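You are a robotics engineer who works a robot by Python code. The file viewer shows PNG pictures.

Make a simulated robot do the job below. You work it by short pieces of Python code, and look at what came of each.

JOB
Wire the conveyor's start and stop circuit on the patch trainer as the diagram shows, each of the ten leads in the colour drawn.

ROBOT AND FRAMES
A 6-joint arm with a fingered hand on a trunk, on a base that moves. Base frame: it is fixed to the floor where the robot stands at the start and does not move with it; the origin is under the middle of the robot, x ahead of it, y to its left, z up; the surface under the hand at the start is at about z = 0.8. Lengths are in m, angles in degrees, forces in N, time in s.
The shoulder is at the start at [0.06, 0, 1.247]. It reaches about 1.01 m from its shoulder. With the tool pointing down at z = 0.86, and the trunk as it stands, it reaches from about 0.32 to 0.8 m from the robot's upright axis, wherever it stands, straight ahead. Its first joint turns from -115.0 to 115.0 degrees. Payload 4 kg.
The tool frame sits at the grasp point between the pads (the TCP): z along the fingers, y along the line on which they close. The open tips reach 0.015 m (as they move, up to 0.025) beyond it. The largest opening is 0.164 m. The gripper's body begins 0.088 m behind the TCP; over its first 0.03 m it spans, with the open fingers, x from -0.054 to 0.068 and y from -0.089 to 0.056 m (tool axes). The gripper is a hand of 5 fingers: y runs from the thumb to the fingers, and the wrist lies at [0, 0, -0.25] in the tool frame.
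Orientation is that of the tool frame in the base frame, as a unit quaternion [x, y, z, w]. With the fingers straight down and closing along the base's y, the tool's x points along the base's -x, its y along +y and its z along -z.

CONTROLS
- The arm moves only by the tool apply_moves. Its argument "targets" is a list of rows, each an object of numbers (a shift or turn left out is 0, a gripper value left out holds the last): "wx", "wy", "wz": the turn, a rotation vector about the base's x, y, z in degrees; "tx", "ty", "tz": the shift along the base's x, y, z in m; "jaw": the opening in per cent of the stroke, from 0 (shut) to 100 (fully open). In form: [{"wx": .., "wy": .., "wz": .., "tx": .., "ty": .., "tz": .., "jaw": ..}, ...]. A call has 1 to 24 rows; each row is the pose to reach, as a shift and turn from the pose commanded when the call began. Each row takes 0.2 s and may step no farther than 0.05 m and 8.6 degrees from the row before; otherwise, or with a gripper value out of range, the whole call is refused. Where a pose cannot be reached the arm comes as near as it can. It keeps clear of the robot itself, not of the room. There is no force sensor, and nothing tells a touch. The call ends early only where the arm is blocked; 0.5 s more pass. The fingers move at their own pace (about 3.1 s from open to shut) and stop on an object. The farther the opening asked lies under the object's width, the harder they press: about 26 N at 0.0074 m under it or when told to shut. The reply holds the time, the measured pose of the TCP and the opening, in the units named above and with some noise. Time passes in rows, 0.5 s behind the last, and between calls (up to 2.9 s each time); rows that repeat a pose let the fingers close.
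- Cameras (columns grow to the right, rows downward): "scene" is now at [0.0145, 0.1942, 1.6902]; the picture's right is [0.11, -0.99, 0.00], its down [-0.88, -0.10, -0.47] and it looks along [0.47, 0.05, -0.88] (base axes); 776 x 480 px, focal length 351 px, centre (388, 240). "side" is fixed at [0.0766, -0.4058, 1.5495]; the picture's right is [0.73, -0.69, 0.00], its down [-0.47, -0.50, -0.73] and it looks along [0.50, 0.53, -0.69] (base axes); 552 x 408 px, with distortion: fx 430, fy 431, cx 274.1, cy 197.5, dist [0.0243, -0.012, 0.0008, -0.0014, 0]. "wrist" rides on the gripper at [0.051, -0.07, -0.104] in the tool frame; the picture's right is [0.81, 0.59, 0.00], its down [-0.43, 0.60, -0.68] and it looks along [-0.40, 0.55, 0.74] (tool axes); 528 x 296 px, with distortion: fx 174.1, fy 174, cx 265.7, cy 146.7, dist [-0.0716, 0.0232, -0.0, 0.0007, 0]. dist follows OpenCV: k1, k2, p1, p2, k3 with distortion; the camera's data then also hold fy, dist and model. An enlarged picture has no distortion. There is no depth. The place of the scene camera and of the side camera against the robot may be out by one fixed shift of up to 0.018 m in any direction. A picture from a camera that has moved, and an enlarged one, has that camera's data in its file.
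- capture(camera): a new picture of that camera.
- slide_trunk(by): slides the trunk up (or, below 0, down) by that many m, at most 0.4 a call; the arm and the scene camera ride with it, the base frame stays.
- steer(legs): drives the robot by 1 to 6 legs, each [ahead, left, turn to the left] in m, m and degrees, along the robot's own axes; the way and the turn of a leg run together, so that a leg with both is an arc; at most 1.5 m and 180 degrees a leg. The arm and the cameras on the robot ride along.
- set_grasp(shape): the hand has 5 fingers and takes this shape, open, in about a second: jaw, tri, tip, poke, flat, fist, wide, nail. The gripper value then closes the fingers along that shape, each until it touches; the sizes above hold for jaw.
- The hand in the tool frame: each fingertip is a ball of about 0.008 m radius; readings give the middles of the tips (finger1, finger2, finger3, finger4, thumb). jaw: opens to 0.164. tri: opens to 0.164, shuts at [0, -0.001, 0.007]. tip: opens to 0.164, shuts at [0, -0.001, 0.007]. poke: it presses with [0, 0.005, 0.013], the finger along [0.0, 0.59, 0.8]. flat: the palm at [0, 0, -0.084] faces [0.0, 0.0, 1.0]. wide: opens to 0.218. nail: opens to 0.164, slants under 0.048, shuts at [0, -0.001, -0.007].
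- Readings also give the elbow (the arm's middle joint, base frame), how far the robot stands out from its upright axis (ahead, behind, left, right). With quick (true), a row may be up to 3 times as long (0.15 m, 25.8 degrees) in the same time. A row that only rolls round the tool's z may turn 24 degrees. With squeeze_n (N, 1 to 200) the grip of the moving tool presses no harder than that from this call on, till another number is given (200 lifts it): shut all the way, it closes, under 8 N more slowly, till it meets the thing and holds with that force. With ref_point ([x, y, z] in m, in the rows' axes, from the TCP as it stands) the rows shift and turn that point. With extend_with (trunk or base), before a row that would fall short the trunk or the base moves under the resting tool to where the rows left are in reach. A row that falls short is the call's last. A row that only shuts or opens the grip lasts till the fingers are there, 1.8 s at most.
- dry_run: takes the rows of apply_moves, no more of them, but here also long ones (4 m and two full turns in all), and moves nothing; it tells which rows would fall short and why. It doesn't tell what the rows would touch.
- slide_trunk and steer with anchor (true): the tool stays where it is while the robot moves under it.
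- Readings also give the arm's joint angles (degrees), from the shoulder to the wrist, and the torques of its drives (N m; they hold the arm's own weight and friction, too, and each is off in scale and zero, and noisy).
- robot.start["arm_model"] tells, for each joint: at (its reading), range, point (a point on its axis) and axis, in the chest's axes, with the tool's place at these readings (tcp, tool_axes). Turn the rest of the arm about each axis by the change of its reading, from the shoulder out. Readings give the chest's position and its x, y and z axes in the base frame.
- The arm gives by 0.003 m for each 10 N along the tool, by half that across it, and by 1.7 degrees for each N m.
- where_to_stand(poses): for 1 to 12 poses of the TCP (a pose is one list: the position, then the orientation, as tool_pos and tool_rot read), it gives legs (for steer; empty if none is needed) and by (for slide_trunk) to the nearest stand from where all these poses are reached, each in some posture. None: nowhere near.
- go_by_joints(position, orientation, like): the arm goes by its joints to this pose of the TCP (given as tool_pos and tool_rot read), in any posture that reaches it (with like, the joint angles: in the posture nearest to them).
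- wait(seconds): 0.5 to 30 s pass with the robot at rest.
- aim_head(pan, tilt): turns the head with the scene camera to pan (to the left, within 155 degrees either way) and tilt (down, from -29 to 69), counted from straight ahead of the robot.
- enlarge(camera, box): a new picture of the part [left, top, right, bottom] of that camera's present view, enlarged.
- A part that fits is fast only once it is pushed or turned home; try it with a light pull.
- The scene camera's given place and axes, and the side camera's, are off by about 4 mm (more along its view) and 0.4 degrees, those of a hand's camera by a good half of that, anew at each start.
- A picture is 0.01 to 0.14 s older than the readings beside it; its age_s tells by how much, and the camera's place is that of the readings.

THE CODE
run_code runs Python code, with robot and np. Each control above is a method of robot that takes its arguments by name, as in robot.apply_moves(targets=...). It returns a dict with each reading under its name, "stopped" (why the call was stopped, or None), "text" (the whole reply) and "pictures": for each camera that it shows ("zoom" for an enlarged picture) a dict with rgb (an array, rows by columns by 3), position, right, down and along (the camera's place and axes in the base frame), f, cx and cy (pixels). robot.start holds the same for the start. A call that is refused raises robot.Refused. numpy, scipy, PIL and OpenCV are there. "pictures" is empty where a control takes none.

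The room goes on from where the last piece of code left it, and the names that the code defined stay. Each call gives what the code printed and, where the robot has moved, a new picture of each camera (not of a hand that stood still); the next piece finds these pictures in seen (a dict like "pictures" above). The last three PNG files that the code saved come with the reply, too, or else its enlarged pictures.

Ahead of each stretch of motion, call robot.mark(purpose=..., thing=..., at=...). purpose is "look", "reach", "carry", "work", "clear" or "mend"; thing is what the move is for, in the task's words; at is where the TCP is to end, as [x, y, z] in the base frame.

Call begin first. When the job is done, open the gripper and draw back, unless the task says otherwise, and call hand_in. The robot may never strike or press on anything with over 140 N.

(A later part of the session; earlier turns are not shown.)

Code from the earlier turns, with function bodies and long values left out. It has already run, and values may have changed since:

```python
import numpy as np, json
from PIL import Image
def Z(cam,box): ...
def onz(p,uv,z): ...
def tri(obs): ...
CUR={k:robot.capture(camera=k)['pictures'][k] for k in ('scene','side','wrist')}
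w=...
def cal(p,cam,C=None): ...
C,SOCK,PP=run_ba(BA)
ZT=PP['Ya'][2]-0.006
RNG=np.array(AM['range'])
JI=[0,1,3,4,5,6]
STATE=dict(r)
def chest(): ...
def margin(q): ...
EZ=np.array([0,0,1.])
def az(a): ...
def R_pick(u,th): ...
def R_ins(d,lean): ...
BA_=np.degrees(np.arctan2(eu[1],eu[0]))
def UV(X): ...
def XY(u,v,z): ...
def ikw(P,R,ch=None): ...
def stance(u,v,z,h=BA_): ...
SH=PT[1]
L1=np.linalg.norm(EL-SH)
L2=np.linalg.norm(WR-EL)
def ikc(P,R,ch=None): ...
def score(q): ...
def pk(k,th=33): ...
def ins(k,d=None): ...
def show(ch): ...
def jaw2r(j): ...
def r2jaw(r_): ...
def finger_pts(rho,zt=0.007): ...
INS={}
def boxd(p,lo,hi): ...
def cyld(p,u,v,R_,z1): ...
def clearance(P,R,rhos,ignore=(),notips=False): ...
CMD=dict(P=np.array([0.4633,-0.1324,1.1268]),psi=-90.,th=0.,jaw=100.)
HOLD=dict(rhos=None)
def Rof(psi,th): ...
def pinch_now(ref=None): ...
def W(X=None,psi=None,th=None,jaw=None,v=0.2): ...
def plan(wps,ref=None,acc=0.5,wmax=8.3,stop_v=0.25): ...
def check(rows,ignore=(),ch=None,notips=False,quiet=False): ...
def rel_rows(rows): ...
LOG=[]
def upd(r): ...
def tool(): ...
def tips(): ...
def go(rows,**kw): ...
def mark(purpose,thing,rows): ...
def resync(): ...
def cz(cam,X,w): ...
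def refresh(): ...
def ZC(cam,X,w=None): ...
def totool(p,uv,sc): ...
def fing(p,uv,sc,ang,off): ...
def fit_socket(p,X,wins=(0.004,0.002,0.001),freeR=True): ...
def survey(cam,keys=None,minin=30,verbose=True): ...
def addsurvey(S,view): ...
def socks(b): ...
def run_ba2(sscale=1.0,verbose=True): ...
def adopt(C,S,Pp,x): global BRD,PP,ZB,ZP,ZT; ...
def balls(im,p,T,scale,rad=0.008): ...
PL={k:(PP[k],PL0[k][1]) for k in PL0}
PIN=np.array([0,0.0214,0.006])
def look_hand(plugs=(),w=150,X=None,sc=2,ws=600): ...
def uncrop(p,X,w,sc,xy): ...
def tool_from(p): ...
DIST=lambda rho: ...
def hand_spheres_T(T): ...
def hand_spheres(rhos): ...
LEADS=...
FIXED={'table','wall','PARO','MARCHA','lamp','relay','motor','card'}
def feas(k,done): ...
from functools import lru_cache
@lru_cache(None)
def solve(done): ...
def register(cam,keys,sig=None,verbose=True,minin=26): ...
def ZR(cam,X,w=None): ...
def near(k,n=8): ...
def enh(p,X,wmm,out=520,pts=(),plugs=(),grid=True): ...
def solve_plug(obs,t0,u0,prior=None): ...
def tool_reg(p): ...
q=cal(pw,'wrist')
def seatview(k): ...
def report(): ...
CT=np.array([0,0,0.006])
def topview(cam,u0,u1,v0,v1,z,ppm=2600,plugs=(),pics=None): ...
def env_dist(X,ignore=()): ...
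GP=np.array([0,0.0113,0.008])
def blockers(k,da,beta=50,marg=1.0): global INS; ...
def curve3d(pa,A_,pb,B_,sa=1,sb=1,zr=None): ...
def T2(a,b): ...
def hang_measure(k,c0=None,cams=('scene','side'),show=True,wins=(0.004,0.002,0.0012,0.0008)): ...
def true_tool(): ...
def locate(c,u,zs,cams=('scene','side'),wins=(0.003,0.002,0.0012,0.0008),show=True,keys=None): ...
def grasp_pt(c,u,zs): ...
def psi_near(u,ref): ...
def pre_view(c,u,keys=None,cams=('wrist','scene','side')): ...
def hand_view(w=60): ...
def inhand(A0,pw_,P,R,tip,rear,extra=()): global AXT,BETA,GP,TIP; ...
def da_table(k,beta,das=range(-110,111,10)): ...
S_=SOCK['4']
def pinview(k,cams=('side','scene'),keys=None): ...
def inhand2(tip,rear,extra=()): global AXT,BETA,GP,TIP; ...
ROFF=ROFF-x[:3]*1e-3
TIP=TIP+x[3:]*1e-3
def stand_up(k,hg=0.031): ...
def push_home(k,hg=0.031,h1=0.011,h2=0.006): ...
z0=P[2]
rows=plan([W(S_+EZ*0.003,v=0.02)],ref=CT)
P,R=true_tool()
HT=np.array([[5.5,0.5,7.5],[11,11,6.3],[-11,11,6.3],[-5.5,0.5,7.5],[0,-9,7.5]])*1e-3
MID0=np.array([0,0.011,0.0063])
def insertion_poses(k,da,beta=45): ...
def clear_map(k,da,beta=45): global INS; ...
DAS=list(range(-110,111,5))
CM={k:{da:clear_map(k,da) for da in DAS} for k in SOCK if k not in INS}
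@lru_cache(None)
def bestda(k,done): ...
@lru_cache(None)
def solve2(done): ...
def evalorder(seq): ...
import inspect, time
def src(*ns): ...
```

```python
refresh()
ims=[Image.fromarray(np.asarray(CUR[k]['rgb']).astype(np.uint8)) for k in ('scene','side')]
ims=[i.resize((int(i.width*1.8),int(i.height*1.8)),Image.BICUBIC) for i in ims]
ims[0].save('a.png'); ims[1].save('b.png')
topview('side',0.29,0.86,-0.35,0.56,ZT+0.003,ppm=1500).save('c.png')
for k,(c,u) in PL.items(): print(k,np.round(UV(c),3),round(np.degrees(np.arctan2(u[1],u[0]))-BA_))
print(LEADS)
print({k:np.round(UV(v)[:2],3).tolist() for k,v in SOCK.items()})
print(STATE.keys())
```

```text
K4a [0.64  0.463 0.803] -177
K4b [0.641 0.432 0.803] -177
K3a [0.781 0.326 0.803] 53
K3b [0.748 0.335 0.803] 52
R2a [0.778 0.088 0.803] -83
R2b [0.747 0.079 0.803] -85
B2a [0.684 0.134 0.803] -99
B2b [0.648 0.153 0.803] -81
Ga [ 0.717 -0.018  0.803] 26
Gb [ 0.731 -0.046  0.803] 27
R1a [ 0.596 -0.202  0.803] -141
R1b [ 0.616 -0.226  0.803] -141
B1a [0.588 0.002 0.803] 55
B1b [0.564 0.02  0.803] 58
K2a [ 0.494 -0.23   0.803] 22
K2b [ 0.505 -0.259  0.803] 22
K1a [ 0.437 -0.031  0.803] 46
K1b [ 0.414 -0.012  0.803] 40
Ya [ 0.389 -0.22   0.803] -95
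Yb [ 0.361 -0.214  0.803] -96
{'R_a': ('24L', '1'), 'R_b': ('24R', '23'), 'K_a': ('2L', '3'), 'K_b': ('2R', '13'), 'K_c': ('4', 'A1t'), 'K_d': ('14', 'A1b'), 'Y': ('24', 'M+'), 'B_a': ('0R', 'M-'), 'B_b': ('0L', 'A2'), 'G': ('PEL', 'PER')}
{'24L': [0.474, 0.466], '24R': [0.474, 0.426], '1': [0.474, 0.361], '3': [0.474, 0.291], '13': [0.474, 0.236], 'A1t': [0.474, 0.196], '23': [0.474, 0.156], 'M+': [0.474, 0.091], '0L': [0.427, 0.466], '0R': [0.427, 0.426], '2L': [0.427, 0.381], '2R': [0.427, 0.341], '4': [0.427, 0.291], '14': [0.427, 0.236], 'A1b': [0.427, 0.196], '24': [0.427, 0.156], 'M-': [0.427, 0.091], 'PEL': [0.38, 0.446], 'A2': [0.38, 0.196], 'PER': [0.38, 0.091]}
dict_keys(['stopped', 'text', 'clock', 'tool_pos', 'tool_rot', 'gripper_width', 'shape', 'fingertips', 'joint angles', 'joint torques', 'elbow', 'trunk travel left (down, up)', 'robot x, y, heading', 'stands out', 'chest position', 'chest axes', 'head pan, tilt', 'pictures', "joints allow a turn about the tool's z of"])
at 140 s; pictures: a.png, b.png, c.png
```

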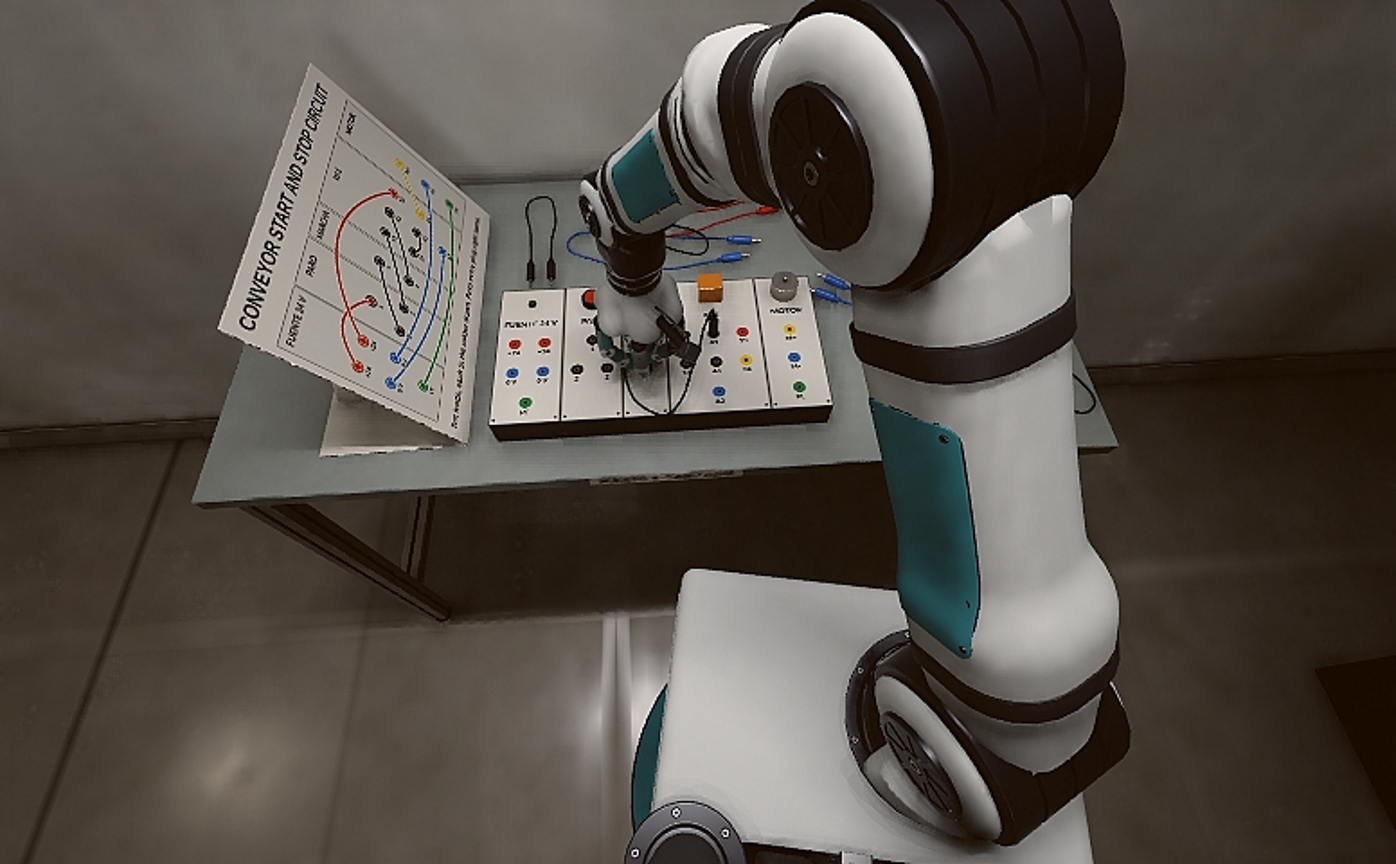

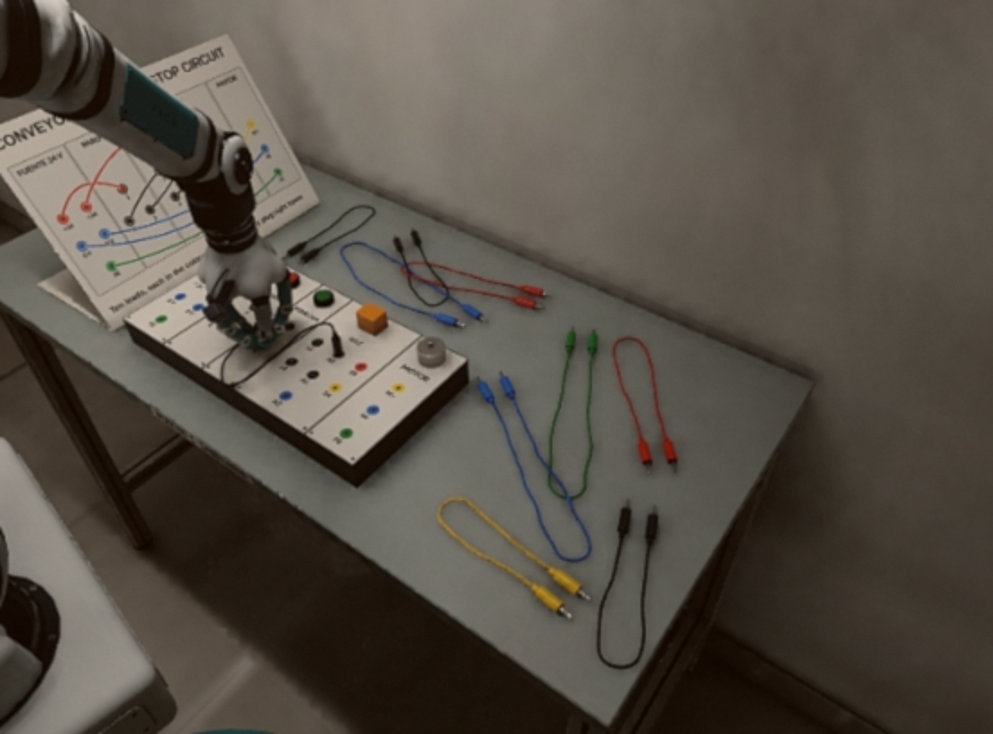

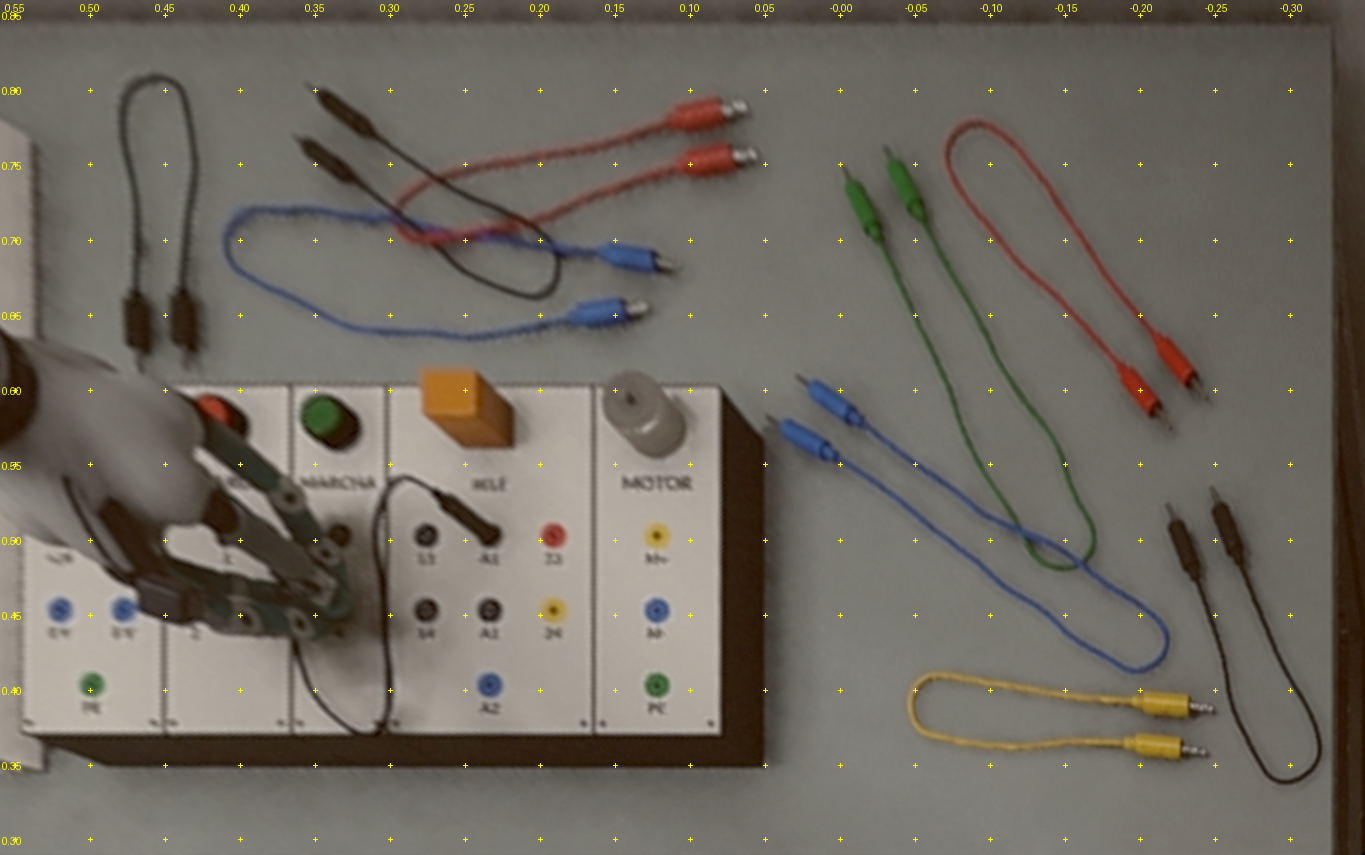

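```python
im1=topview('side',0.62,0.82,0.15,0.40,ZT+0.003,ppm=3600); im1.save('a.png')
evalorder(['13','2R','1','24L','3','2L','23','24R','A1b','14','M+','24','M-','0R','A2','0L','PER','PEL'])
evalorder(['3','2L','13','2R','1','24L','23','24R','A1b','14','M+','24','M-','0R','A2','0L','PER','PEL'])
evalorder(['13','2R','3','2L','1','24L','23','24R','A1b','14','M+','24','M-','0R','A2','0L','PER','PEL'])
evalorder(['3','2L','1','24L','13','2R','23','24R','A1b','14','M+','24','M-','0R','A2','0L','PER','PEL'])
evalorder(['2R','13','1','24L','3','2L','23','24R','A1b','14','M+','24','M-','0R','A2','0L','PER','PEL'])
print(L1,L2,SH,chest(),UV(chest()[0]),STATE['stands out'],STATE['trunk travel left (down, up)'])
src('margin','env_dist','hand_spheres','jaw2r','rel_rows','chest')
print(ROFF)
```

```text
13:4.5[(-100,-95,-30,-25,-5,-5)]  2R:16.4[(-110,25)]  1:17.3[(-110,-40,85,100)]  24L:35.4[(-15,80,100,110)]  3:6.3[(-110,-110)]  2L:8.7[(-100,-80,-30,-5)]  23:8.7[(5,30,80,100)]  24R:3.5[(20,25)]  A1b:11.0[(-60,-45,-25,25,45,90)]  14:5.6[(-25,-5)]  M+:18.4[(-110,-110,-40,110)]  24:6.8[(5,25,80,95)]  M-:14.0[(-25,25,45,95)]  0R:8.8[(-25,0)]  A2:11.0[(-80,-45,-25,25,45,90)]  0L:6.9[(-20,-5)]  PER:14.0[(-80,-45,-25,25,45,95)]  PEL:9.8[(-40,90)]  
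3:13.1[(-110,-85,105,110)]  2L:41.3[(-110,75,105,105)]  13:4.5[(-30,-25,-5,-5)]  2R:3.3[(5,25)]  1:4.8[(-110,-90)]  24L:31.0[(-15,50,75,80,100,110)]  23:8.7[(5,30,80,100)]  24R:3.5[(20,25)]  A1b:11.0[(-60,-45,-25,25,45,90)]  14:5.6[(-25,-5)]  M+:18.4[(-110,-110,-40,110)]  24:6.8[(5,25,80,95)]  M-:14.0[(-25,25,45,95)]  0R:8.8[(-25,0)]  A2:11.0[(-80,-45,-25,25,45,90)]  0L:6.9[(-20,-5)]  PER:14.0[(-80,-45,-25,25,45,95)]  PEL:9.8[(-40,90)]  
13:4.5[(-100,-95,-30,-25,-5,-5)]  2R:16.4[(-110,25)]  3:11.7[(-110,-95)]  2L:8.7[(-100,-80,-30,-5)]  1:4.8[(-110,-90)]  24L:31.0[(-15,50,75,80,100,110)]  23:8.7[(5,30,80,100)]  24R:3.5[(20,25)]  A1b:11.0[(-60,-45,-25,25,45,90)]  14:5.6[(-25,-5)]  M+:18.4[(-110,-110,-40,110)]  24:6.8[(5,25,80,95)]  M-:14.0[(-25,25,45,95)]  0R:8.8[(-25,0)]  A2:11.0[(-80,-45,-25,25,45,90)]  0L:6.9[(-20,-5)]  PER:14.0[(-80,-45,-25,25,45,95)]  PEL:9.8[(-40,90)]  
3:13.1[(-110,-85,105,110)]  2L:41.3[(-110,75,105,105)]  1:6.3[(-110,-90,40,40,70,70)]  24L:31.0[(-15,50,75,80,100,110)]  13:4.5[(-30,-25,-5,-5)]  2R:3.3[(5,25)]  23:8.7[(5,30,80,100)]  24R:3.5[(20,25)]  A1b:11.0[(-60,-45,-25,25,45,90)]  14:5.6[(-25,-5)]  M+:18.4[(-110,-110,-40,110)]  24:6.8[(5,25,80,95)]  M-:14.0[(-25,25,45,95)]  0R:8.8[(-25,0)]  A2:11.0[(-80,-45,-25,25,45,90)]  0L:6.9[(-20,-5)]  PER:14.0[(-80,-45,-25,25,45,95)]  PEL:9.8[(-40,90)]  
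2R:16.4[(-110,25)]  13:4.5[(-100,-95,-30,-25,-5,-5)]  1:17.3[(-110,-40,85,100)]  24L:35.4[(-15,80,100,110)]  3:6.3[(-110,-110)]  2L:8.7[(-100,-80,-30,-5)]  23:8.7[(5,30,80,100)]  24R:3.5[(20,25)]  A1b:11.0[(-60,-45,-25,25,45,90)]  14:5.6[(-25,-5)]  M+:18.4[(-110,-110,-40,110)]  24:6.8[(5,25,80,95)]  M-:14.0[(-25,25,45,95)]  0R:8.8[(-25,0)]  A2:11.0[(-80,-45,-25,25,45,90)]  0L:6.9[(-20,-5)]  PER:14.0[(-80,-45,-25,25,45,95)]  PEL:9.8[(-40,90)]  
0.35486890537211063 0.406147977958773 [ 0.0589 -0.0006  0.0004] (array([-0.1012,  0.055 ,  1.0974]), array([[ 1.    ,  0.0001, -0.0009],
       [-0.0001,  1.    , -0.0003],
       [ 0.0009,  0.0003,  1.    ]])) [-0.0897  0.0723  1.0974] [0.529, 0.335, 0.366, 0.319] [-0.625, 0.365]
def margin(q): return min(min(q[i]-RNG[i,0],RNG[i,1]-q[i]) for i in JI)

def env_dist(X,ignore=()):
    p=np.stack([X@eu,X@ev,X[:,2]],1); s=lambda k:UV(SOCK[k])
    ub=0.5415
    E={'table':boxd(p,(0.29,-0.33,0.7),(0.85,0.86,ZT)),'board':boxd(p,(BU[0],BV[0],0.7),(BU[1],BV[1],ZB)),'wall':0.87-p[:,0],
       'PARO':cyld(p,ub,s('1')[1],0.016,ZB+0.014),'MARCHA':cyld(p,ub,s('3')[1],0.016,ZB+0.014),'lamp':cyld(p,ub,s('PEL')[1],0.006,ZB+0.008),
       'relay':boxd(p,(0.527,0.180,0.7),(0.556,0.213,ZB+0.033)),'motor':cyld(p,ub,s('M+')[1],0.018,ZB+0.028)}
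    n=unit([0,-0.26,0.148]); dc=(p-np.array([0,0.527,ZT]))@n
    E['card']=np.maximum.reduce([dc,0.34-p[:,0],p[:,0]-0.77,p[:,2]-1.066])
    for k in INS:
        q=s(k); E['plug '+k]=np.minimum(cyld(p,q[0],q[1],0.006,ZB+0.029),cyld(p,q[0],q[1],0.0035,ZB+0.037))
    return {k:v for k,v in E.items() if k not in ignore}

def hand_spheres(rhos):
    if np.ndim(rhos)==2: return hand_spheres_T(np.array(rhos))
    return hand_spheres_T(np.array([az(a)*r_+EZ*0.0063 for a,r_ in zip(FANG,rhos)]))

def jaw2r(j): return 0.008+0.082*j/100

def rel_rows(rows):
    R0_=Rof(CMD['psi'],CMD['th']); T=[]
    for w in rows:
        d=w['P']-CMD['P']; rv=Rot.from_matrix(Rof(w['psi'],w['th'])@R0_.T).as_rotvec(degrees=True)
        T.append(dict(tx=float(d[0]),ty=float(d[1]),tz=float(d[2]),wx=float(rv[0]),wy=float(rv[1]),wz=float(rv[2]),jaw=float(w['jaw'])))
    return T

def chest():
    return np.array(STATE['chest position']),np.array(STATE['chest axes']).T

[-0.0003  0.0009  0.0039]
at 140 s; pictures: a.png
```

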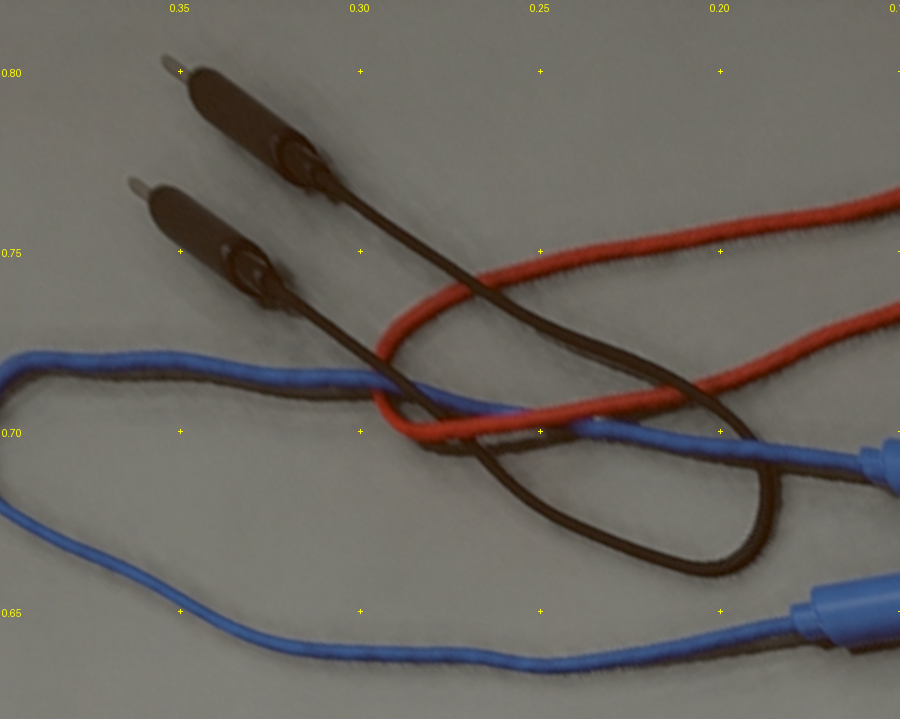

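```python
print(RNG[JI])
def rng_str(good,step):
    good=list(good)
    if not good: return '-'
    gs=np.split(np.array(good),np.where(np.diff(good)>step)[0]+1); return ','.join('%d..%d'%(g[0],g[-1]) for g in gs)
def ins_ok(k,da,ch,beta=46,m=2):
    qs=[]
    for lean in np.linspace(beta,0,7):
        R_=Rof(BA_+180+da,-lean); q=ikc(SOCK[k]+EZ*0.032-R_@GP,R_,ch)
        if q is None or margin(q)<m: return False
        qs.append(q)
    return np.abs(np.diff(qs,axis=0)).max()<25
def pick_q(c,u,th,ch):
    R_=R_pick(u,th); return ikc(grasp_pt(c,u,ZT)-R_@PIN,R_,ch)
for st in [(-0.09,0.072,1.097,0),(-0.03,0.08,1.097,0),(0.0,0.10,1.097,0),(0.0,0.2,1.097,0)]:
    ch=stance(*st); print(st)
    print('  ',{k:rng_str([d for d in range(-120,121,5) if ins_ok(k,d,ch)],5) for k in ('1','3','13','2L','2R','24L','24R','23','14','0L','PEL','M+','PER')})
    print('  ',{k:rng_str([th for th in range(20,50,2) if (q:=pick_q(*PL[k],th,ch)) is not None and margin(q)>2],2) for k in PL if k[:2]!='K1'})
```

```text
[[-112.  112.]
 [ -18.  155.]
 [   2.  147.]
 [-164.  164.]
 [ -81.   81.]
 [-172.  172.]]
(-0.09, 0.072, 1.097, 0)
   {'1': '-65..-5,70..120', '3': '-75..-15,65..120', '13': '-85..-20,60..120', '2L': '-65..-5,75..120', '2R': '-70..-10,70..120', '24L': '-50..5,75..120', '24R': '-55..0,70..120', '23': '-95..-30,50..115', '14': '-90..-20,65..120', '0L': '-50..5,80..120', 'PEL': '-55..5,80..120', 'M+': '-105..-40,45..110', 'PER': '-115..-40,50..120'}
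   {'K4a': '-', 'K4b': '-', 'K3a': '32..48', 'K3b': '22..48', 'R2a': '-', 'R2b': '-', 'B2a': '20..20', 'B2b': '20..48', 'Ga': '20..48', 'Gb': '20..48', 'R1a': '20..22', 'R1b': '-', 'B1a': '20..48', 'B1b': '20..48', 'K2a': '20..48', 'K2b': '20..48', 'Ya': '20..48', 'Yb': '20..48'}
(-0.03, 0.08, 1.097, 0)
   {'1': '-70..-5,75..120', '3': '-80..-15,70..120', '13': '-90..-20,65..120', '2L': '-70..-5,80..120', '2R': '-75..-10,75..120', '24L': '-55..5,80..120', '24R': '-60..0,75..120', '23': '-105..-30,55..120', '14': '-95..-20,65..120', '0L': '-55..5,85..120', 'PEL': '-60..5,90..120', 'M+': '-115..-40,45..120', 'PER': '-120..-60,65..120'}
   {'K4a': '-', 'K4b': '-', 'K3a': '20..48', 'K3b': '20..48', 'R2a': '20..36', 'R2b': '20..46', 'B2a': '20..34', 'B2b': '20..48', 'Ga': '20..48', 'Gb': '20..48', 'R1a': '20..32', 'R1b': '20..28', 'B1a': '20..48', 'B1b': '20..48', 'K2a': '20..48', 'K2b': '20..48', 'Ya': '20..48', 'Yb': '20..48'}
(0.0, 0.1, 1.097, 0)
   {'1': '-75..-10,75..120', '3': '-85..-15,70..120', '13': '-95..-25,65..120', '2L': '-75..-5,80..120', '2R': '-80..-10,80..120', '24L': '-60..5,80..120', '24R': '-65..0,80..120', '23': '-110..-35,55..120', '14': '-105..-30,70..120', '0L': '-60..5,85..120', 'PEL': '-60..5,90..120', 'M+': '-120..-45,45..120', 'PER': '-120..-75,75..120'}
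   {'K4a': '-', 'K4b': '-', 'K3a': '20..48', 'K3b': '20..48', 'R2a': '20..48', 'R2b': '20..48', 'B2a': '20..40', 'B2b': '20..48', 'Ga': '20..48', 'Gb': '20..48', 'R1a': '20..36', 'R1b': '20..32', 'B1a': '20..48', 'B1b': '20..48', 'K2a': '20..48', 'K2b': '20..48', 'Ya': '20..48', 'Yb': '20..48'}
(0.0, 0.2, 1.097, 0)
   {'1': '-90..-20,65..120', '3': '-105..-30,60..120', '13': '-115..-40,50..120', '2L': '-95..-15,70..120', '2R': '-100..-25,70..120', '24L': '-75..-10,75..120', '24R': '-80..-15,70..120', '23': '-120..-50,40..115', '14': '-120..-50,65..120', '0L': '-75..-5,80..120', 'PEL': '-85..-5,85..120', 'M+': '-120..-55,30..105', 'PER': '-120..-85,50..120'}
   {'K4a': '-', 'K4b': '-', 'K3a': '20..48', 'K3b': '20..48', 'R2a': '20..48', 'R2b': '20..48', 'B2a': '20..48', 'B2b': '20..48', 'Ga': '20..48', 'Gb': '20..48', 'R1a': '20..34', 'R1b': '20..28', 'B1a': '20..48', 'B1b': '20..48', 'K2a': '20..48', 'K2b': '20..48', 'Ya': '20..48', 'Yb': '20..48'}
at 140 s; pictures: none, as the robot has not moved
```

```python
print(np.round(STATE['joint angles']))
for st in [(-0.09,0.072,1.097,0),(0.0,0.1,1.097,0),(0.0,0.1,0.98,0),(0.0,0.1,0.9,0)]:
    ch=stance(*st); print(st)
    for da in range(-100,101,20):
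        qs=[]
        for lean in (46,30,15,0):
            R_=Rof(BA_+180+da,-lean); q=ikc(SOCK['13']+EZ*0.032-R_@GP,R_,ch); qs.append(np.round(q[4:]).astype(int).tolist())
        print('  ',da,qs,np.round(q[:4]))
```

```text
[-37.  29.   0. 108.  -0.  43. -43.]
(-0.09, 0.072, 1.097, 0)
   -100 [[-31, 88, 146], [-23, 73, 142], [-14, 59, 134], [0, 47, 120]] [-31.  32.   0. 101.]
   -80 [[-41, 75, 140], [-31, 63, 132], [-18, 53, 119], [0, 47, 100]] [-31.  31.   0. 102.]
   -60 [[-54, 62, 137], [-40, 51, 122], [-21, 46, 102], [0, 47, 80]] [-31.  31.   0. 103.]
   -40 [[-70, 49, 138], [-49, 39, 113], [-22, 39, 84], [0, 46, 60]] [-31.  30.   0. 104.]
   -20 [[-96, 37, 144], [-60, 27, 104], [-20, 32, 62], [0, 46, 40]] [-30.  30.   0. 104.]
   0 [[-133, 29, 158], [-71, 13, 93], [-13, 26, 33], [0, 46, 20]] [-30.  29.   0. 105.]
   20 [[178, 26, -179], [28, 1, -29], [1, 24, -2], [0, 46, -1]] [-29.  29.   0. 105.]
   40 [[129, 29, -157], [70, 14, -94], [14, 27, -36], [0, 46, -21]] [-29.  29.   0. 105.]
   60 [[93, 38, -143], [59, 28, -105], [21, 32, -64], [0, 46, -42]] [-29.  30.   0. 104.]
   80 [[69, 50, -137], [48, 40, -114], [22, 39, -86], [0, 46, -62]] [-28.  30.   0. 104.]
   100 [[52, 63, -137], [39, 53, -123], [21, 47, -104], [0, 47, -82]] [-28.  31.   0. 103.]
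(0.0, 0.1, 1.097, 0)
   -100 [[-30, 79, 153], [-24, 65, 148], [-15, 52, 138], [0, 40, 121]] [-31.  20.   0. 120.]
   -80 [[-41, 69, 148], [-32, 57, 139], [-20, 46, 124], [0, 40, 101]] [-31.  19.   0. 121.]
   -60 [[-54, 59, 146], [-42, 47, 131], [-24, 40, 108], [0, 40, 81]] [-31.  19.   0. 121.]
   -40 [[-73, 49, 148], [-54, 37, 124], [-26, 33, 91], [0, 39, 61]] [-31.  18.   0. 122.]
   -20 [[-99, 40, 155], [-70, 26, 118], [-25, 27, 69], [0, 39, 41]] [-31.  18.   0. 123.]
   0 [[-136, 35, 166], [-94, 14, 119], [-17, 21, 39], [0, 39, 20]] [-30.  18.   0. 123.]
   20 [[179, 33, -180], [175, 5, -176], [1, 19, -1], [0, 39, -1]] [-30.  18.   0. 123.]
   40 [[134, 35, -166], [92, 14, -118], [18, 21, -41], [0, 39, -21]] [-29.  18.   0. 123.]
   60 [[97, 41, -154], [69, 26, -119], [25, 27, -70], [0, 39, -42]] [-29.  18.   0. 123.]
   80 [[71, 49, -148], [54, 37, -124], [26, 34, -92], [0, 40, -62]] [-28.  18.   0. 122.]
   100 [[54, 59, -146], [42, 48, -131], [23, 41, -109], [0, 40, -82]] [-28.  19.   0. 121.]
(0.0, 0.1, 0.98, 0)
   -100 [[-29, 90, 147], [-22, 77, 142], [-13, 66, 134], [0, 56, 121]] [-31.   8.   0. 115.]
   -80 [[-39, 80, 140], [-29, 69, 130], [-16, 61, 118], [0, 56, 101]] [-31.   8.   0. 116.]
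   -60 [[-48, 68, 133], [-35, 60, 118], [-18, 56, 100], [0, 56, 81]] [-31.   7.   0. 117.]
   -40 [[-60, 56, 128], [-40, 49, 105], [-19, 49, 81], [0, 56, 61]] [-31.   6.   0. 118.]
   -20 [[-74, 41, 122], [-42, 37, 86], [-16, 44, 58], [0, 56, 41]] [-31.   6.   0. 118.]
   0 [[-94, 24, 119], [-34, 25, 57], [-9, 39, 30], [0, 56, 20]] [-30.   6.   0. 119.]
   20 [[174, 7, -175], [1, 18, -2], [0, 38, -1], [0, 56, -1]] [-30.   6.   0. 119.]
   40 [[93, 25, -119], [35, 25, -59], [10, 39, -32], [0, 56, -21]] [-29.   6.   0. 119.]
   60 [[73, 42, -123], [42, 38, -88], [16, 44, -59], [0, 56, -42]] [-29.   6.   0. 118.]
   80 [[59, 57, -128], [40, 50, -105], [19, 50, -82], [0, 56, -62]] [-28.   7.   0. 117.]
   100 [[48, 69, -134], [35, 60, -119], [18, 56, -101], [0, 56, -82]] [-28.   7.   0. 117.]
(0.0, 0.1, 0.9, 0)
   -100 [[-30, 98, 143], [-21, 87, 138], [-12, 77, 131], [0, 68, 121]] [-31.   3.   0. 109.]
   -80 [[-38, 87, 133], [-27, 79, 125], [-15, 72, 115], [0, 68, 101]] [-31.   3.   0. 110.]
   -60 [[-46, 76, 125], [-32, 69, 111], [-16, 66, 96], [0, 67, 81]] [-31.   2.   0. 111.]
   -40 [[-54, 63, 116], [-35, 59, 95], [-16, 61, 76], [0, 67, 61]] [-31.   1.   0. 111.]
   -20 [[-60, 47, 103], [-33, 48, 74], [-13, 56, 54], [0, 67, 41]] [-31.   1.   0. 112.]
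   0 [[-60, 27, 82], [-23, 37, 44], [-8, 52, 28], [0, 67, 20]] [-30.   0.   0. 112.]
   20 [[4, 10, -4], [1, 32, -1], [0, 50, -1], [0, 67, -1]] [-30.   0.   0. 112.]
   40 [[61, 28, -84], [24, 37, -46], [8, 52, -29], [0, 67, -21]] [-29.   1.   0. 112.]
   60 [[60, 48, -104], [34, 48, -76], [13, 56, -55], [0, 67, -42]] [-29.   1.   0. 112.]
   80 [[53, 63, -116], [35, 59, -96], [16, 61, -78], [0, 67, -62]] [-28.   1.   0. 111.]
   100 [[45, 76, -125], [32, 70, -112], [16, 67, -97], [0, 67, -82]] [-28.   2.   0. 110.]
at 140 s; pictures: none, as the robot has not moved
```

```python
import itertools
print(DAS[:3],FIXED)
REM=[('24L','1'),('24R','23'),('2L','3'),('2R','13'),('14','A1b'),('24','M+'),('0R','M-'),('0L','A2'),('PEL','PER')]
def feas(ch): return {k:[d for d in DAS if ins_ok(k,d,ch,beta=47)] for k in SOCK if k not in INS}
def best_order(F,rem=REM,done0=None,long_last=True):
    @lru_cache(None)
    def bd(k,done): return max((min(v for n,v in CM[k][da].items() if n in FIXED or n in done),-abs(da),da) for da in F[k])
    cost=lambda c:np.exp(-c/3)
    @lru_cache(None)
    def rec(left,done):
        if not left: return 0,()
        best=None
        shorts=[i for i in left if rem[i][0] not in('0R','0L','PEL')]
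        for i in (shorts if shorts and long_last else left):
            for a,b in (rem[i],rem[i][::-1]):
                c1=bd(a,done); c2=bd(b,done|{a}); s,seq=rec(left-{i},done|{a,b}); s+=cost(c1[0])+cost(c2[0])
                if best is None or s<best[0]: best=(s,((a,c1[0],int(c1[2])),(b,c2[0],int(c2[2])))+seq)
        return best
    s,seq=rec(frozenset(range(len(rem))),frozenset(done0 or INS)); print(round(s,2),' '.join('%s:%.0f(%d)'%x for x in seq))
for st in [(0.0,0.1,1.097,0),(0.0,0.1,1.03,0),(0.0,0.1,0.97,0),(0.0,0.03,1.097,0),(0.0,0.03,1.03,0),(-0.03,0.03,1.097,0),(0.0,0.1,0.92,0)]:
    ch=stance(*st); print(st); F=feas(ch); best_order(F)
    print('  ',{k:rng_str([th for th in range(20,50,2) if (q:=pick_q(*PL[k],th,ch)) is not None and margin(q)>2],2) for k in PL if k[:2] in('K3','R2','B2','R1')})
```

```text
[-110, -105, -100] {'relay', 'lamp', 'wall', 'MARCHA', 'PARO', 'motor', 'table', 'card'}
(0.0, 0.1, 1.097, 0)
1.74 24R:36(0) 23:9(90) 24L:5(-10) 1:14(-10) 2R:8(-35) 13:4(-25) 2L:8(-20) 3:2(110) 14:10(75) A1b:6(85) 24:6(85) M+:18(75) 0R:9(-10) M-:13(70) 0L:7(-15) A2:11(-65) PEL:10(-35) PER:13(75)
   {'K3a': '20..48', 'K3b': '20..48', 'R2a': '20..48', 'R2b': '20..48', 'B2a': '20..40', 'B2b': '20..48', 'R1a': '20..36', 'R1b': '20..32'}
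(0.0, 0.1, 1.03, 0)
1.73 24R:38(5) 23:9(90) 24L:5(-10) 1:18(0) 2R:8(-35) 13:4(-25) 14:10(75) A1b:6(85) 2L:8(-20) 3:2(110) 24:6(85) M+:18(75) 0R:9(-10) M-:13(70) 0L:7(-15) A2:11(-65) PEL:10(-35) PER:13(70)
   {'K3a': '20..48', 'K3b': '20..48', 'R2a': '20..48', 'R2b': '20..48', 'B2a': '20..36', 'B2b': '20..48', 'R1a': '20..32', 'R1b': '20..28'}
(0.0, 0.1, 0.97, 0)
1.72 24L:37(70) 1:24(-10) 24R:5(10) 23:9(90) 2R:8(-35) 13:4(-25) 14:10(75) A1b:6(85) 2L:8(-20) 3:2(110) 24:6(85) M+:18(75) 0R:9(-10) M-:13(70) 0L:7(-15) A2:11(-65) PEL:10(-35) PER:13(70)
   {'K3a': '20..48', 'K3b': '20..48', 'R2a': '20..42', 'R2b': '20..46', 'B2a': '20..30', 'B2b': '20..48', 'R1a': '20..26', 'R1b': '20..22'}
(0.0, 0.03, 1.097, 0)
1.73 24R:38(5) 23:9(90) 24L:5(-10) 1:18(0) 2R:8(-35) 13:4(-25) 14:10(75) A1b:6(85) 2L:8(-20) 3:2(110) 24:6(85) M+:18(75) 0R:9(-10) M-:13(70) 0L:7(-15) A2:11(-65) PEL:10(-35) PER:13(-70)
   {'K3a': '20..48', 'K3b': '20..48', 'R2a': '20..40', 'R2b': '20..46', 'B2a': '20..34', 'B2b': '20..48', 'R1a': '20..36', 'R1b': '20..34'}
(0.0, 0.03, 1.03, 0)
1.48 24L:35(5) 1:24(-10) 24R:5(10) 23:9(90) 2L:16(-25) 3:6(105) 2R:3(5) 13:4(-25) 14:10(75) A1b:6(85) 24:6(85) M+:18(75) 0R:9(-10) M-:13(70) 0L:7(-15) A2:11(-65) PEL:10(-35) PER:13(-70)
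   {'K3a': '20..48', 'K3b': '20..48', 'R2a': '20..36', 'R2b': '20..42', 'B2a': '20..30', 'B2b': '20..48', 'R1a': '20..32', 'R1b': '20..30'}
(-0.03, 0.03, 1.097, 0)
1.73 24R:38(5) 23:9(90) 24L:5(-10) 1:18(0) 2R:8(-35) 13:4(-25) 14:10(75) A1b:6(85) 2L:8(-20) 3:2(110) 24:6(85) M+:18(75) 0R:9(-10) M-:13(70) 0L:7(-15) A2:11(-65) PEL:10(-35) PER:13(70)
   {'K3a': '20..48', 'K3b': '20..48', 'R2a': '20..22', 'R2b': '20..38', 'B2a': '20..30', 'B2b': '20..48', 'R1a': '20..32', 'R1b': '20..30'}
(0.0, 0.1, 0.92, 0)
Traceback (most recent call last):
  File "code91", line 16, in rec
    c1=bd(a,done); c2=bd(b,done|{a}); s,seq=rec(left-{i},done|{a,b}); s+=cost(c1[0])+cost(c2[0])
                                            ~~~^^^^^^^^^^^^^^^^^^^^^
  File "code91", line 16, in rec
    c1=bd(a,done); c2=bd(b,done|{a}); s,seq=rec(left-{i},done|{a,b}); s+=cost(c1[0])+cost(c2[0])
                                            ~~~^^^^^^^^^^^^^^^^^^^^^
  File "code91", line 16, in rec
    c1=bd(a,done); c2=bd(b,done|{a}); s,seq=rec(left-{i},done|{a,b}); s+=cost(c1[0])+cost(c2[0])
                      ~~^^^^^^^^^^^^
  File "code91", line 7, in bd
    def bd(k,done): return max((min(v for n,v in CM[k][da].items() if n in FIXED or n in done),-abs(da),da) for da in F[k])
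                           ~~~^^^^^^^^^^^^^^^^^^^^^^^^^^^^^^^^^^^^^^^^^^^^^^^^^^^^^^^^^^^^^^^^^^^^^^^^^^^^^^^^^^^^^^^^^^^^^
ValueError: max() iterable argument is empty
at 140 s; pictures: none, as the robot has not moved
```

```python
def ins_clear(k,da,beta,done):
    sv=dict(INS); INS.clear(); INS.update({d:1 for d in done}); worst=(99,'','')
    try:
        for lean,h,rh,ref in ((beta,0.034,HR,GP),(beta*0.8,0.032,HR,GP),(beta*0.6,0.030,HR,GP),(15,0.029,HR,GP),(5,0.029,[0.024]*5,np.array([0,0.010,0.006])),(0,0.029,[0.022]*5,CT),(0,0.02,[0.0125]*5,CT)):
            R_=Rof(BA_+180+da,-lean); P_=SOCK[k]+EZ*h-R_@ref; d,n,part=clearance(P_,R_,rh,ignore=('table',) if lean>20 else ('table','board'))[0]
            if d<worst[0]: worst=(float(d),n,part,round(lean))
    finally: INS.clear(); INS.update(sv)
    return worst
HR=HOLD['rhos'].copy()
for st in [(0.03,0.35,1.15,0),(0.03,0.42,1.097,0),(0.03,0.42,1.15,0),(0.03,0.42,1.25,0),(0.03,0.5,1.15,0),(0.03,0.5,1.25,0)]:
    ch=stance(*st); print(st)
    print('  ',{k:rng_str([d for d in range(-130,121,5) if ins_ok(k,d,ch,beta=62 if k=='3' else 46)],5) for k in ('13','2R','3','2L','1','24L','24R','23')})
    print('  ',{k:rng_str([th for th in range(20,50,1) if (q:=pick_q(*PL[k],th,ch)) is not None and margin(q)>1],1) for k in PL if k[:2] in('K3','R2','B2','K4')})
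base=['A1t','4']
for k,beta,done in (('13',45,base),('2R',45,base+['13']),('3',62,base+['13','2R']),('3',62,base),('2L',62,base),('2L',62,base+['13','2R']),('13',62,base),('2R',62,base)):
    print(k,beta,done[2:],[(da,)+w[:2] for da in range(-130,121,10) if (w:=ins_clear(k,da,beta,done))[0]>1])
```

```text
(0.03, 0.35, 1.15, 0)
   {'13': '-130..-70,40..120', '2R': '-130..-70,70..120', '3': '-110..-95,80..95', '2L': '-130..-60,75..120', '1': '-130..-55,65..120', '24L': '-115..-40,75..120', '24R': '-125..-45,70..120', '23': '-130..-80,30..105'}
   {'K4a': '20..28', 'K4b': '20..29', 'K3a': '20..49', 'K3b': '20..49', 'R2a': '20..49', 'R2b': '20..49', 'B2a': '20..49', 'B2b': '20..49'}
(0.03, 0.42, 1.097, 0)
   {'13': '-130..-70,20..95', '2R': '-130..-75,55..120', '3': '-110..-80,45..75', '2L': '-130..-70,60..120', '1': '-130..-60,45..120', '24L': '-120..-45,60..120', '24R': '-125..-50,55..120', '23': '-130..-75,10..80'}
   {'K4a': '20..27', 'K4b': '20..27', 'K3a': '20..49', 'K3b': '20..49', 'R2a': '20..49', 'R2b': '20..49', 'B2a': '20..49', 'B2b': '20..49'}
(0.03, 0.42, 1.15, 0)
   {'13': '-130..-80,30..105', '2R': '-130..-80,55..120', '3': '-115..-100,65..85', '2L': '-130..-75,65..120', '1': '-130..-65,50..120', '24L': '-130..-50,70..120', '24R': '-130..-55,65..120', '23': '-130..-85,20..90'}
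   {'K4a': '20..29', 'K4b': '20..29', 'K3a': '20..49', 'K3b': '20..49', 'R2a': '20..49', 'R2b': '20..49', 'B2a': '20..49', 'B2b': '20..49'}
(0.03, 0.42, 1.25, 0)
   {'13': '-130..-115,65..120', '2R': '-130..-130,105..120', '3': '-', '2L': '-130..-125,115..120', '1': '-130..-110,95..120', '24L': '-130..-95,110..120', '24R': '-130..-100,105..120', '23': '-130..-105,35..100'}
   {'K4a': '20..31', 'K4b': '20..31', 'K3a': '20..49', 'K3b': '20..49', 'R2a': '20..49', 'R2b': '20..49', 'B2a': '20..49', 'B2b': '20..49'}
(0.03, 0.5, 1.15, 0)
   {'13': '-130..-85,20..90', '2R': '-130..-85,40..120', '3': '-125..-100,45..70', '2L': '-130..-85,50..120', '1': '-130..-75,40..115', '24L': '-130..-65,55..120', '24R': '-130..-70,50..120', '23': '-130..-85,5..70'}
   {'K4a': '20..29', 'K4b': '20..29', 'K3a': '20..49', 'K3b': '20..49', 'R2a': '20..49', 'R2b': '20..49', 'B2a': '20..49', 'B2b': '20..49'}
(0.03, 0.5, 1.25, 0)
   {'13': '-130..-105,35..100', '2R': '85..120', '3': '-', '2L': '-130..-130,95..120', '1': '-130..-115,80..120', '24L': '-130..-110,100..120', '24R': '-130..-110,95..120', '23': '-130..-100,20..80'}
   {'K4a': '20..32', 'K4b': '20..31', 'K3a': '20..49', 'K3b': '20..49', 'R2a': '32..49', 'R2b': '20..49', 'B2a': '20..49', 'B2b': '20..49'}
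13 45 [] [(-110, 1.5, 'plug A1t'), (-100, 6.0, 'plug A1t'), (-90, 3.6, 'plug 4'), (-80, 3.9, 'plug 4'), (-70, 1.5, 'plug A1t'), (-30, 4.9, 'plug A1t'), (-20, 4.7, 'plug 4'), (-10, 4.0, 'plug 4'), (0, 2.3, 'plug A1t')]
2R 45 ['13'] [(-130, 5.0, 'plug 4'), (-120, 5.3, 'plug 4'), (-110, 7.9, 'plug 4'), (-100, 10.1, 'board'), (-90, 10.1, 'board'), (-80, 10.1, 'board'), (-70, 7.9, 'plug 4'), (-60, 5.2, 'plug 4'), (-50, 5.0, 'plug 4'), (-40, 7.2, 'plug 4'), (-30, 10.1, 'board'), (-20, 10.1, 'board'), (-10, 10.1, 'board'), (0, 8.6, 'plug 4'), (10, 5.6, 'plug 4'), (20, 4.0, 'plug 4'), (110, 1.3, 'plug 4')]
3 62 ['13', '2R'] []
3 62 [] []
2L 62 [] []
2L 62 ['13', '2R'] []
13 62 [] []
2R 62 [] []
at 140 s; pictures: none, as the robot has not moved
```

```python
for lean in (45,50,53,56,59,62):
    R_=Rof(BA_+80,-lean); P_=SOCK['3']+EZ*0.034-R_@GP; print(lean,clearance(P_,R_,HR,ignore=('table',))[:3])
print(GP,TIP,BETA)
res=[]
for v in np.arange(0.1,0.8,0.05):
  for z in np.arange(1.05,1.46,0.025):
    ch=stance(0.03,v,z,0)
    for k in ('K4a','K4b'):
      for off in (-15,0,15):
        c,u=PL[k]; u2=az(psi_near(u,0)+off)
        ok=[th for th in range(24,46) if (q:=pick_q(c,u2,th,ch)) is not None and margin(q)>1]
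        if ok: res.append((max(ok),k,off,round(v,2),round(z,3)))
for off in (-15,0,15): print(sorted([r for r in res if r[2]==off],reverse=True)[:4])
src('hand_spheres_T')
print([ (l['clock'],l.get('stands out')) for l in LOG[::8]])
```

```text
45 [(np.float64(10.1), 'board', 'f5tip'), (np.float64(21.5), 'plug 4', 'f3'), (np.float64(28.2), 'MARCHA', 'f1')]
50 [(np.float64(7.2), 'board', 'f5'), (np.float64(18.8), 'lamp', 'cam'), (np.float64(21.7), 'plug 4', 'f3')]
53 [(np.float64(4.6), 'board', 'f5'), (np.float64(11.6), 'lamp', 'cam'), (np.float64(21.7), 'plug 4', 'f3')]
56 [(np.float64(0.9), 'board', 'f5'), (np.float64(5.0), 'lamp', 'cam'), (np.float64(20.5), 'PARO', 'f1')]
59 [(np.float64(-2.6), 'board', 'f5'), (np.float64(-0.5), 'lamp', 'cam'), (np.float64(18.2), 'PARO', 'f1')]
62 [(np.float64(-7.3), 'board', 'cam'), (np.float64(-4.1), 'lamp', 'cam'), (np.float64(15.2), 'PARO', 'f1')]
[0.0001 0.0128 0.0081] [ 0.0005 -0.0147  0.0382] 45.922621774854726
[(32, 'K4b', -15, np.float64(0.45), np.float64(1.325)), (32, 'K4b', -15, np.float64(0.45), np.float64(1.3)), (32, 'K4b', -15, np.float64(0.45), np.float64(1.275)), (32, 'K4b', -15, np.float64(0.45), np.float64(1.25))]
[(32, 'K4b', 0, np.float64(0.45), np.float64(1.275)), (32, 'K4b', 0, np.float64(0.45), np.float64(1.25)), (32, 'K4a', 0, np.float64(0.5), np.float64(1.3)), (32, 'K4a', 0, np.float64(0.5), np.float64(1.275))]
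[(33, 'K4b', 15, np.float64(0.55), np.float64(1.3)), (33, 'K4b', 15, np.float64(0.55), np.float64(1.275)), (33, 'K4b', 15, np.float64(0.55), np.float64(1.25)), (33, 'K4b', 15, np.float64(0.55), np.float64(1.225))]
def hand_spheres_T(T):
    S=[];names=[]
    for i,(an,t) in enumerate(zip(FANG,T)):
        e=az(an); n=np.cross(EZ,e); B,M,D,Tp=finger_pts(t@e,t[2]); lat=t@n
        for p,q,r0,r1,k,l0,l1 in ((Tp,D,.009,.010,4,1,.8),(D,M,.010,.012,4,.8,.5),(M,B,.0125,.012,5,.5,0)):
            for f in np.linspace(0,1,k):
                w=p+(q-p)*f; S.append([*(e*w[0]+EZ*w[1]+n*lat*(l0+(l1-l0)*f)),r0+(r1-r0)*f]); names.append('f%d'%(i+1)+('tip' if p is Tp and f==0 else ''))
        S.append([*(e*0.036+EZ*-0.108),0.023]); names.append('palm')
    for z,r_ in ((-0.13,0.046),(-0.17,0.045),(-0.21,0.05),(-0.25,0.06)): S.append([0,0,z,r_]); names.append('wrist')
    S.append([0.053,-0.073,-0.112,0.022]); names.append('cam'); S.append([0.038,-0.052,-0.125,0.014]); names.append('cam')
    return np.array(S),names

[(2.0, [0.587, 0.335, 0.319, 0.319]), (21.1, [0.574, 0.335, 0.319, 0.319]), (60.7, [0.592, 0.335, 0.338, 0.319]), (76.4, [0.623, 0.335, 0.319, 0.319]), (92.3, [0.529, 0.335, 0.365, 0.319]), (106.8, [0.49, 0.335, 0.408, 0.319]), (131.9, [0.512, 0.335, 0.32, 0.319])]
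at 140 s; pictures: none, as the robot has not moved
```

```python
for u0 in (0.03,0.06,0.09,0.12):
    res=[]
    for z in (1.1,1.15,1.2,1.25):
        best=(0,0)
        for v in np.arange(0.3,0.6,0.05):
            ch=stance(u0,v,z,0); c,u=PL['K4b']
            ok=[th for th in range(24,46) if (q:=pick_q(c,u,th,ch)) is not None and margin(q)>1]
            if ok: best=max(best,(max(ok),round(float(v),2)))
        res.append((z,best))
    print(u0,res)
p=Z('side',[0,200,200,408]); im=Image.fromarray(np.asarray(p['rgb']).astype(np.uint8)).point(lambda v:int(255*(v/255)**0.55)); im.save('a.png'); pA=p
p=Z('scene',[330,280,640,480]); im=Image.fromarray(np.asarray(p['rgb']).astype(np.uint8)).point(lambda v:int(255*(v/255)**0.55)); im.save('b.png'); pB=p
print(np.asarray(pA['rgb']).shape,np.asarray(pB['rgb']).shape)
```

```text
0.03 [(1.1, (27, 0.55)), (1.15, (29, 0.55)), (1.2, (31, 0.5)), (1.25, (32, 0.45))]
0.06 [(1.1, (30, 0.55)), (1.15, (32, 0.55)), (1.2, (34, 0.55)), (1.25, (35, 0.5))]
0.09 [(1.1, (33, 0.55)), (1.15, (36, 0.45)), (1.2, (37, 0.55)), (1.25, (38, 0.55))]
0.12 [(1.1, (36, 0.55)), (1.15, (39, 0.5)), (1.2, (41, 0.45)), (1.25, (42, 0.5))]
(411, 552, 3) (480, 776, 3)
at 140 s; pictures: a.png, b.png
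```

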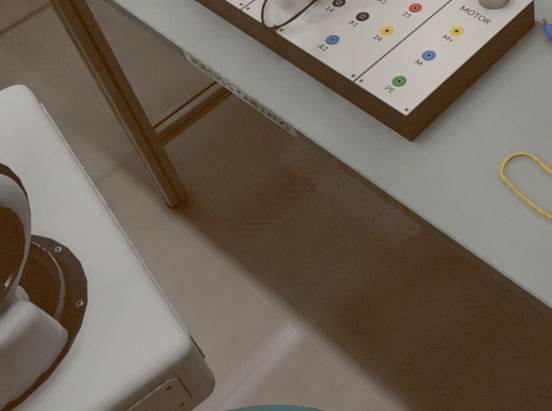

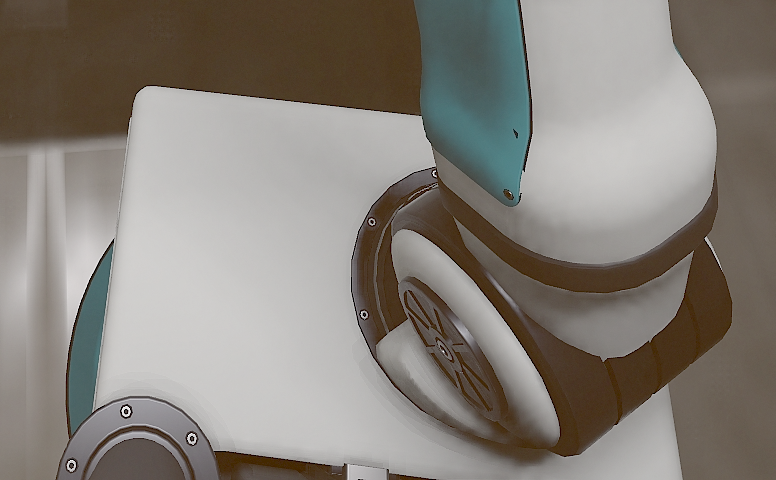

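```python
a=cal(pA,'side'); b=cal(pB,'scene')
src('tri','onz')
X=tri([(a,(22,87)),(b,(143,90))]); print(X)
X=X[0] if isinstance(X,tuple) else X
cp=chest()[0]; print('rel chest',X-cp)
for xy in ((188,342),(213,380),(205,400)):
    for z in (X[2],X[2]-0.05,X[2]-0.1): print(xy,round(z,3),np.round(onz(a,xy,z)-cp,3))
for z in (0.2,0.3,0.35,0.4,0.5): print('teal',z,np.round(onz(a,(275,405),z)-cp,3)[:2],np.round(onz(b,(67,400),z)-cp,3)[:2],np.round(onz(b,(112,242),z)-cp,3)[:2])
print('leg foot',UV(onz(a,(177,205),0)))
print(robot.start['text'][:1500])
```

```text
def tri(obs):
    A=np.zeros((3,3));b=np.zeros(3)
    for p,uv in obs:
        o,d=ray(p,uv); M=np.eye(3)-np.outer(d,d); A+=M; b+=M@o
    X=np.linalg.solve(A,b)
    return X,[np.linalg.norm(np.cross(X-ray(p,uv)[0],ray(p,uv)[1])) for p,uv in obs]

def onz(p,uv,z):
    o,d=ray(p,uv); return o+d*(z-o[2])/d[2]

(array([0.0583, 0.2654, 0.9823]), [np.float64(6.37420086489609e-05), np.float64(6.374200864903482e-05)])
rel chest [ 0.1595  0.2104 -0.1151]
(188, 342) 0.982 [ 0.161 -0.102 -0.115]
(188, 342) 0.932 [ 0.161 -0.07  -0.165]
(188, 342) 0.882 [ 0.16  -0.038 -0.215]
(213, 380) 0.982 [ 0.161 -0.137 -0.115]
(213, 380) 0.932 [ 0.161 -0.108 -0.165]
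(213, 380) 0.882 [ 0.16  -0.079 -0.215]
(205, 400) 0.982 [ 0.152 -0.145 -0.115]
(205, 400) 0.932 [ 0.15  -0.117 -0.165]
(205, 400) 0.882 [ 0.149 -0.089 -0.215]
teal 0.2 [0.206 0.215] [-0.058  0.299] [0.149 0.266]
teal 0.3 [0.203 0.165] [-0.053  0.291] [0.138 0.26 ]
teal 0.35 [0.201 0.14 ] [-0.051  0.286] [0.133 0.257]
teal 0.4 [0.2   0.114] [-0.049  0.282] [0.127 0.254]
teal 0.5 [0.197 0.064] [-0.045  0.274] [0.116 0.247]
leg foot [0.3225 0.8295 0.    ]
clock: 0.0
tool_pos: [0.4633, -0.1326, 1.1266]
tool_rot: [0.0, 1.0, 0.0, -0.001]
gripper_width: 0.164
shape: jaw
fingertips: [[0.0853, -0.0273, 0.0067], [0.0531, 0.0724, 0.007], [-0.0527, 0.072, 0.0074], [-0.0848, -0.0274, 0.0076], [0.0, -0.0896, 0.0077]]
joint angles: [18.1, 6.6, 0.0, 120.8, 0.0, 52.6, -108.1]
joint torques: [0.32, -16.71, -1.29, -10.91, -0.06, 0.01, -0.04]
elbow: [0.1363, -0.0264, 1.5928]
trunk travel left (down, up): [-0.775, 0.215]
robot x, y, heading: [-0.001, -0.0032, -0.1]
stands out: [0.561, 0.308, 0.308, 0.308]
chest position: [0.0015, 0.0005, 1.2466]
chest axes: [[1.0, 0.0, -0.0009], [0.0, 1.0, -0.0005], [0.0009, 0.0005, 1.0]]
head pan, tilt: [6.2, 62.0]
at 140 s; pictures: none, as the robot has not moved
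```

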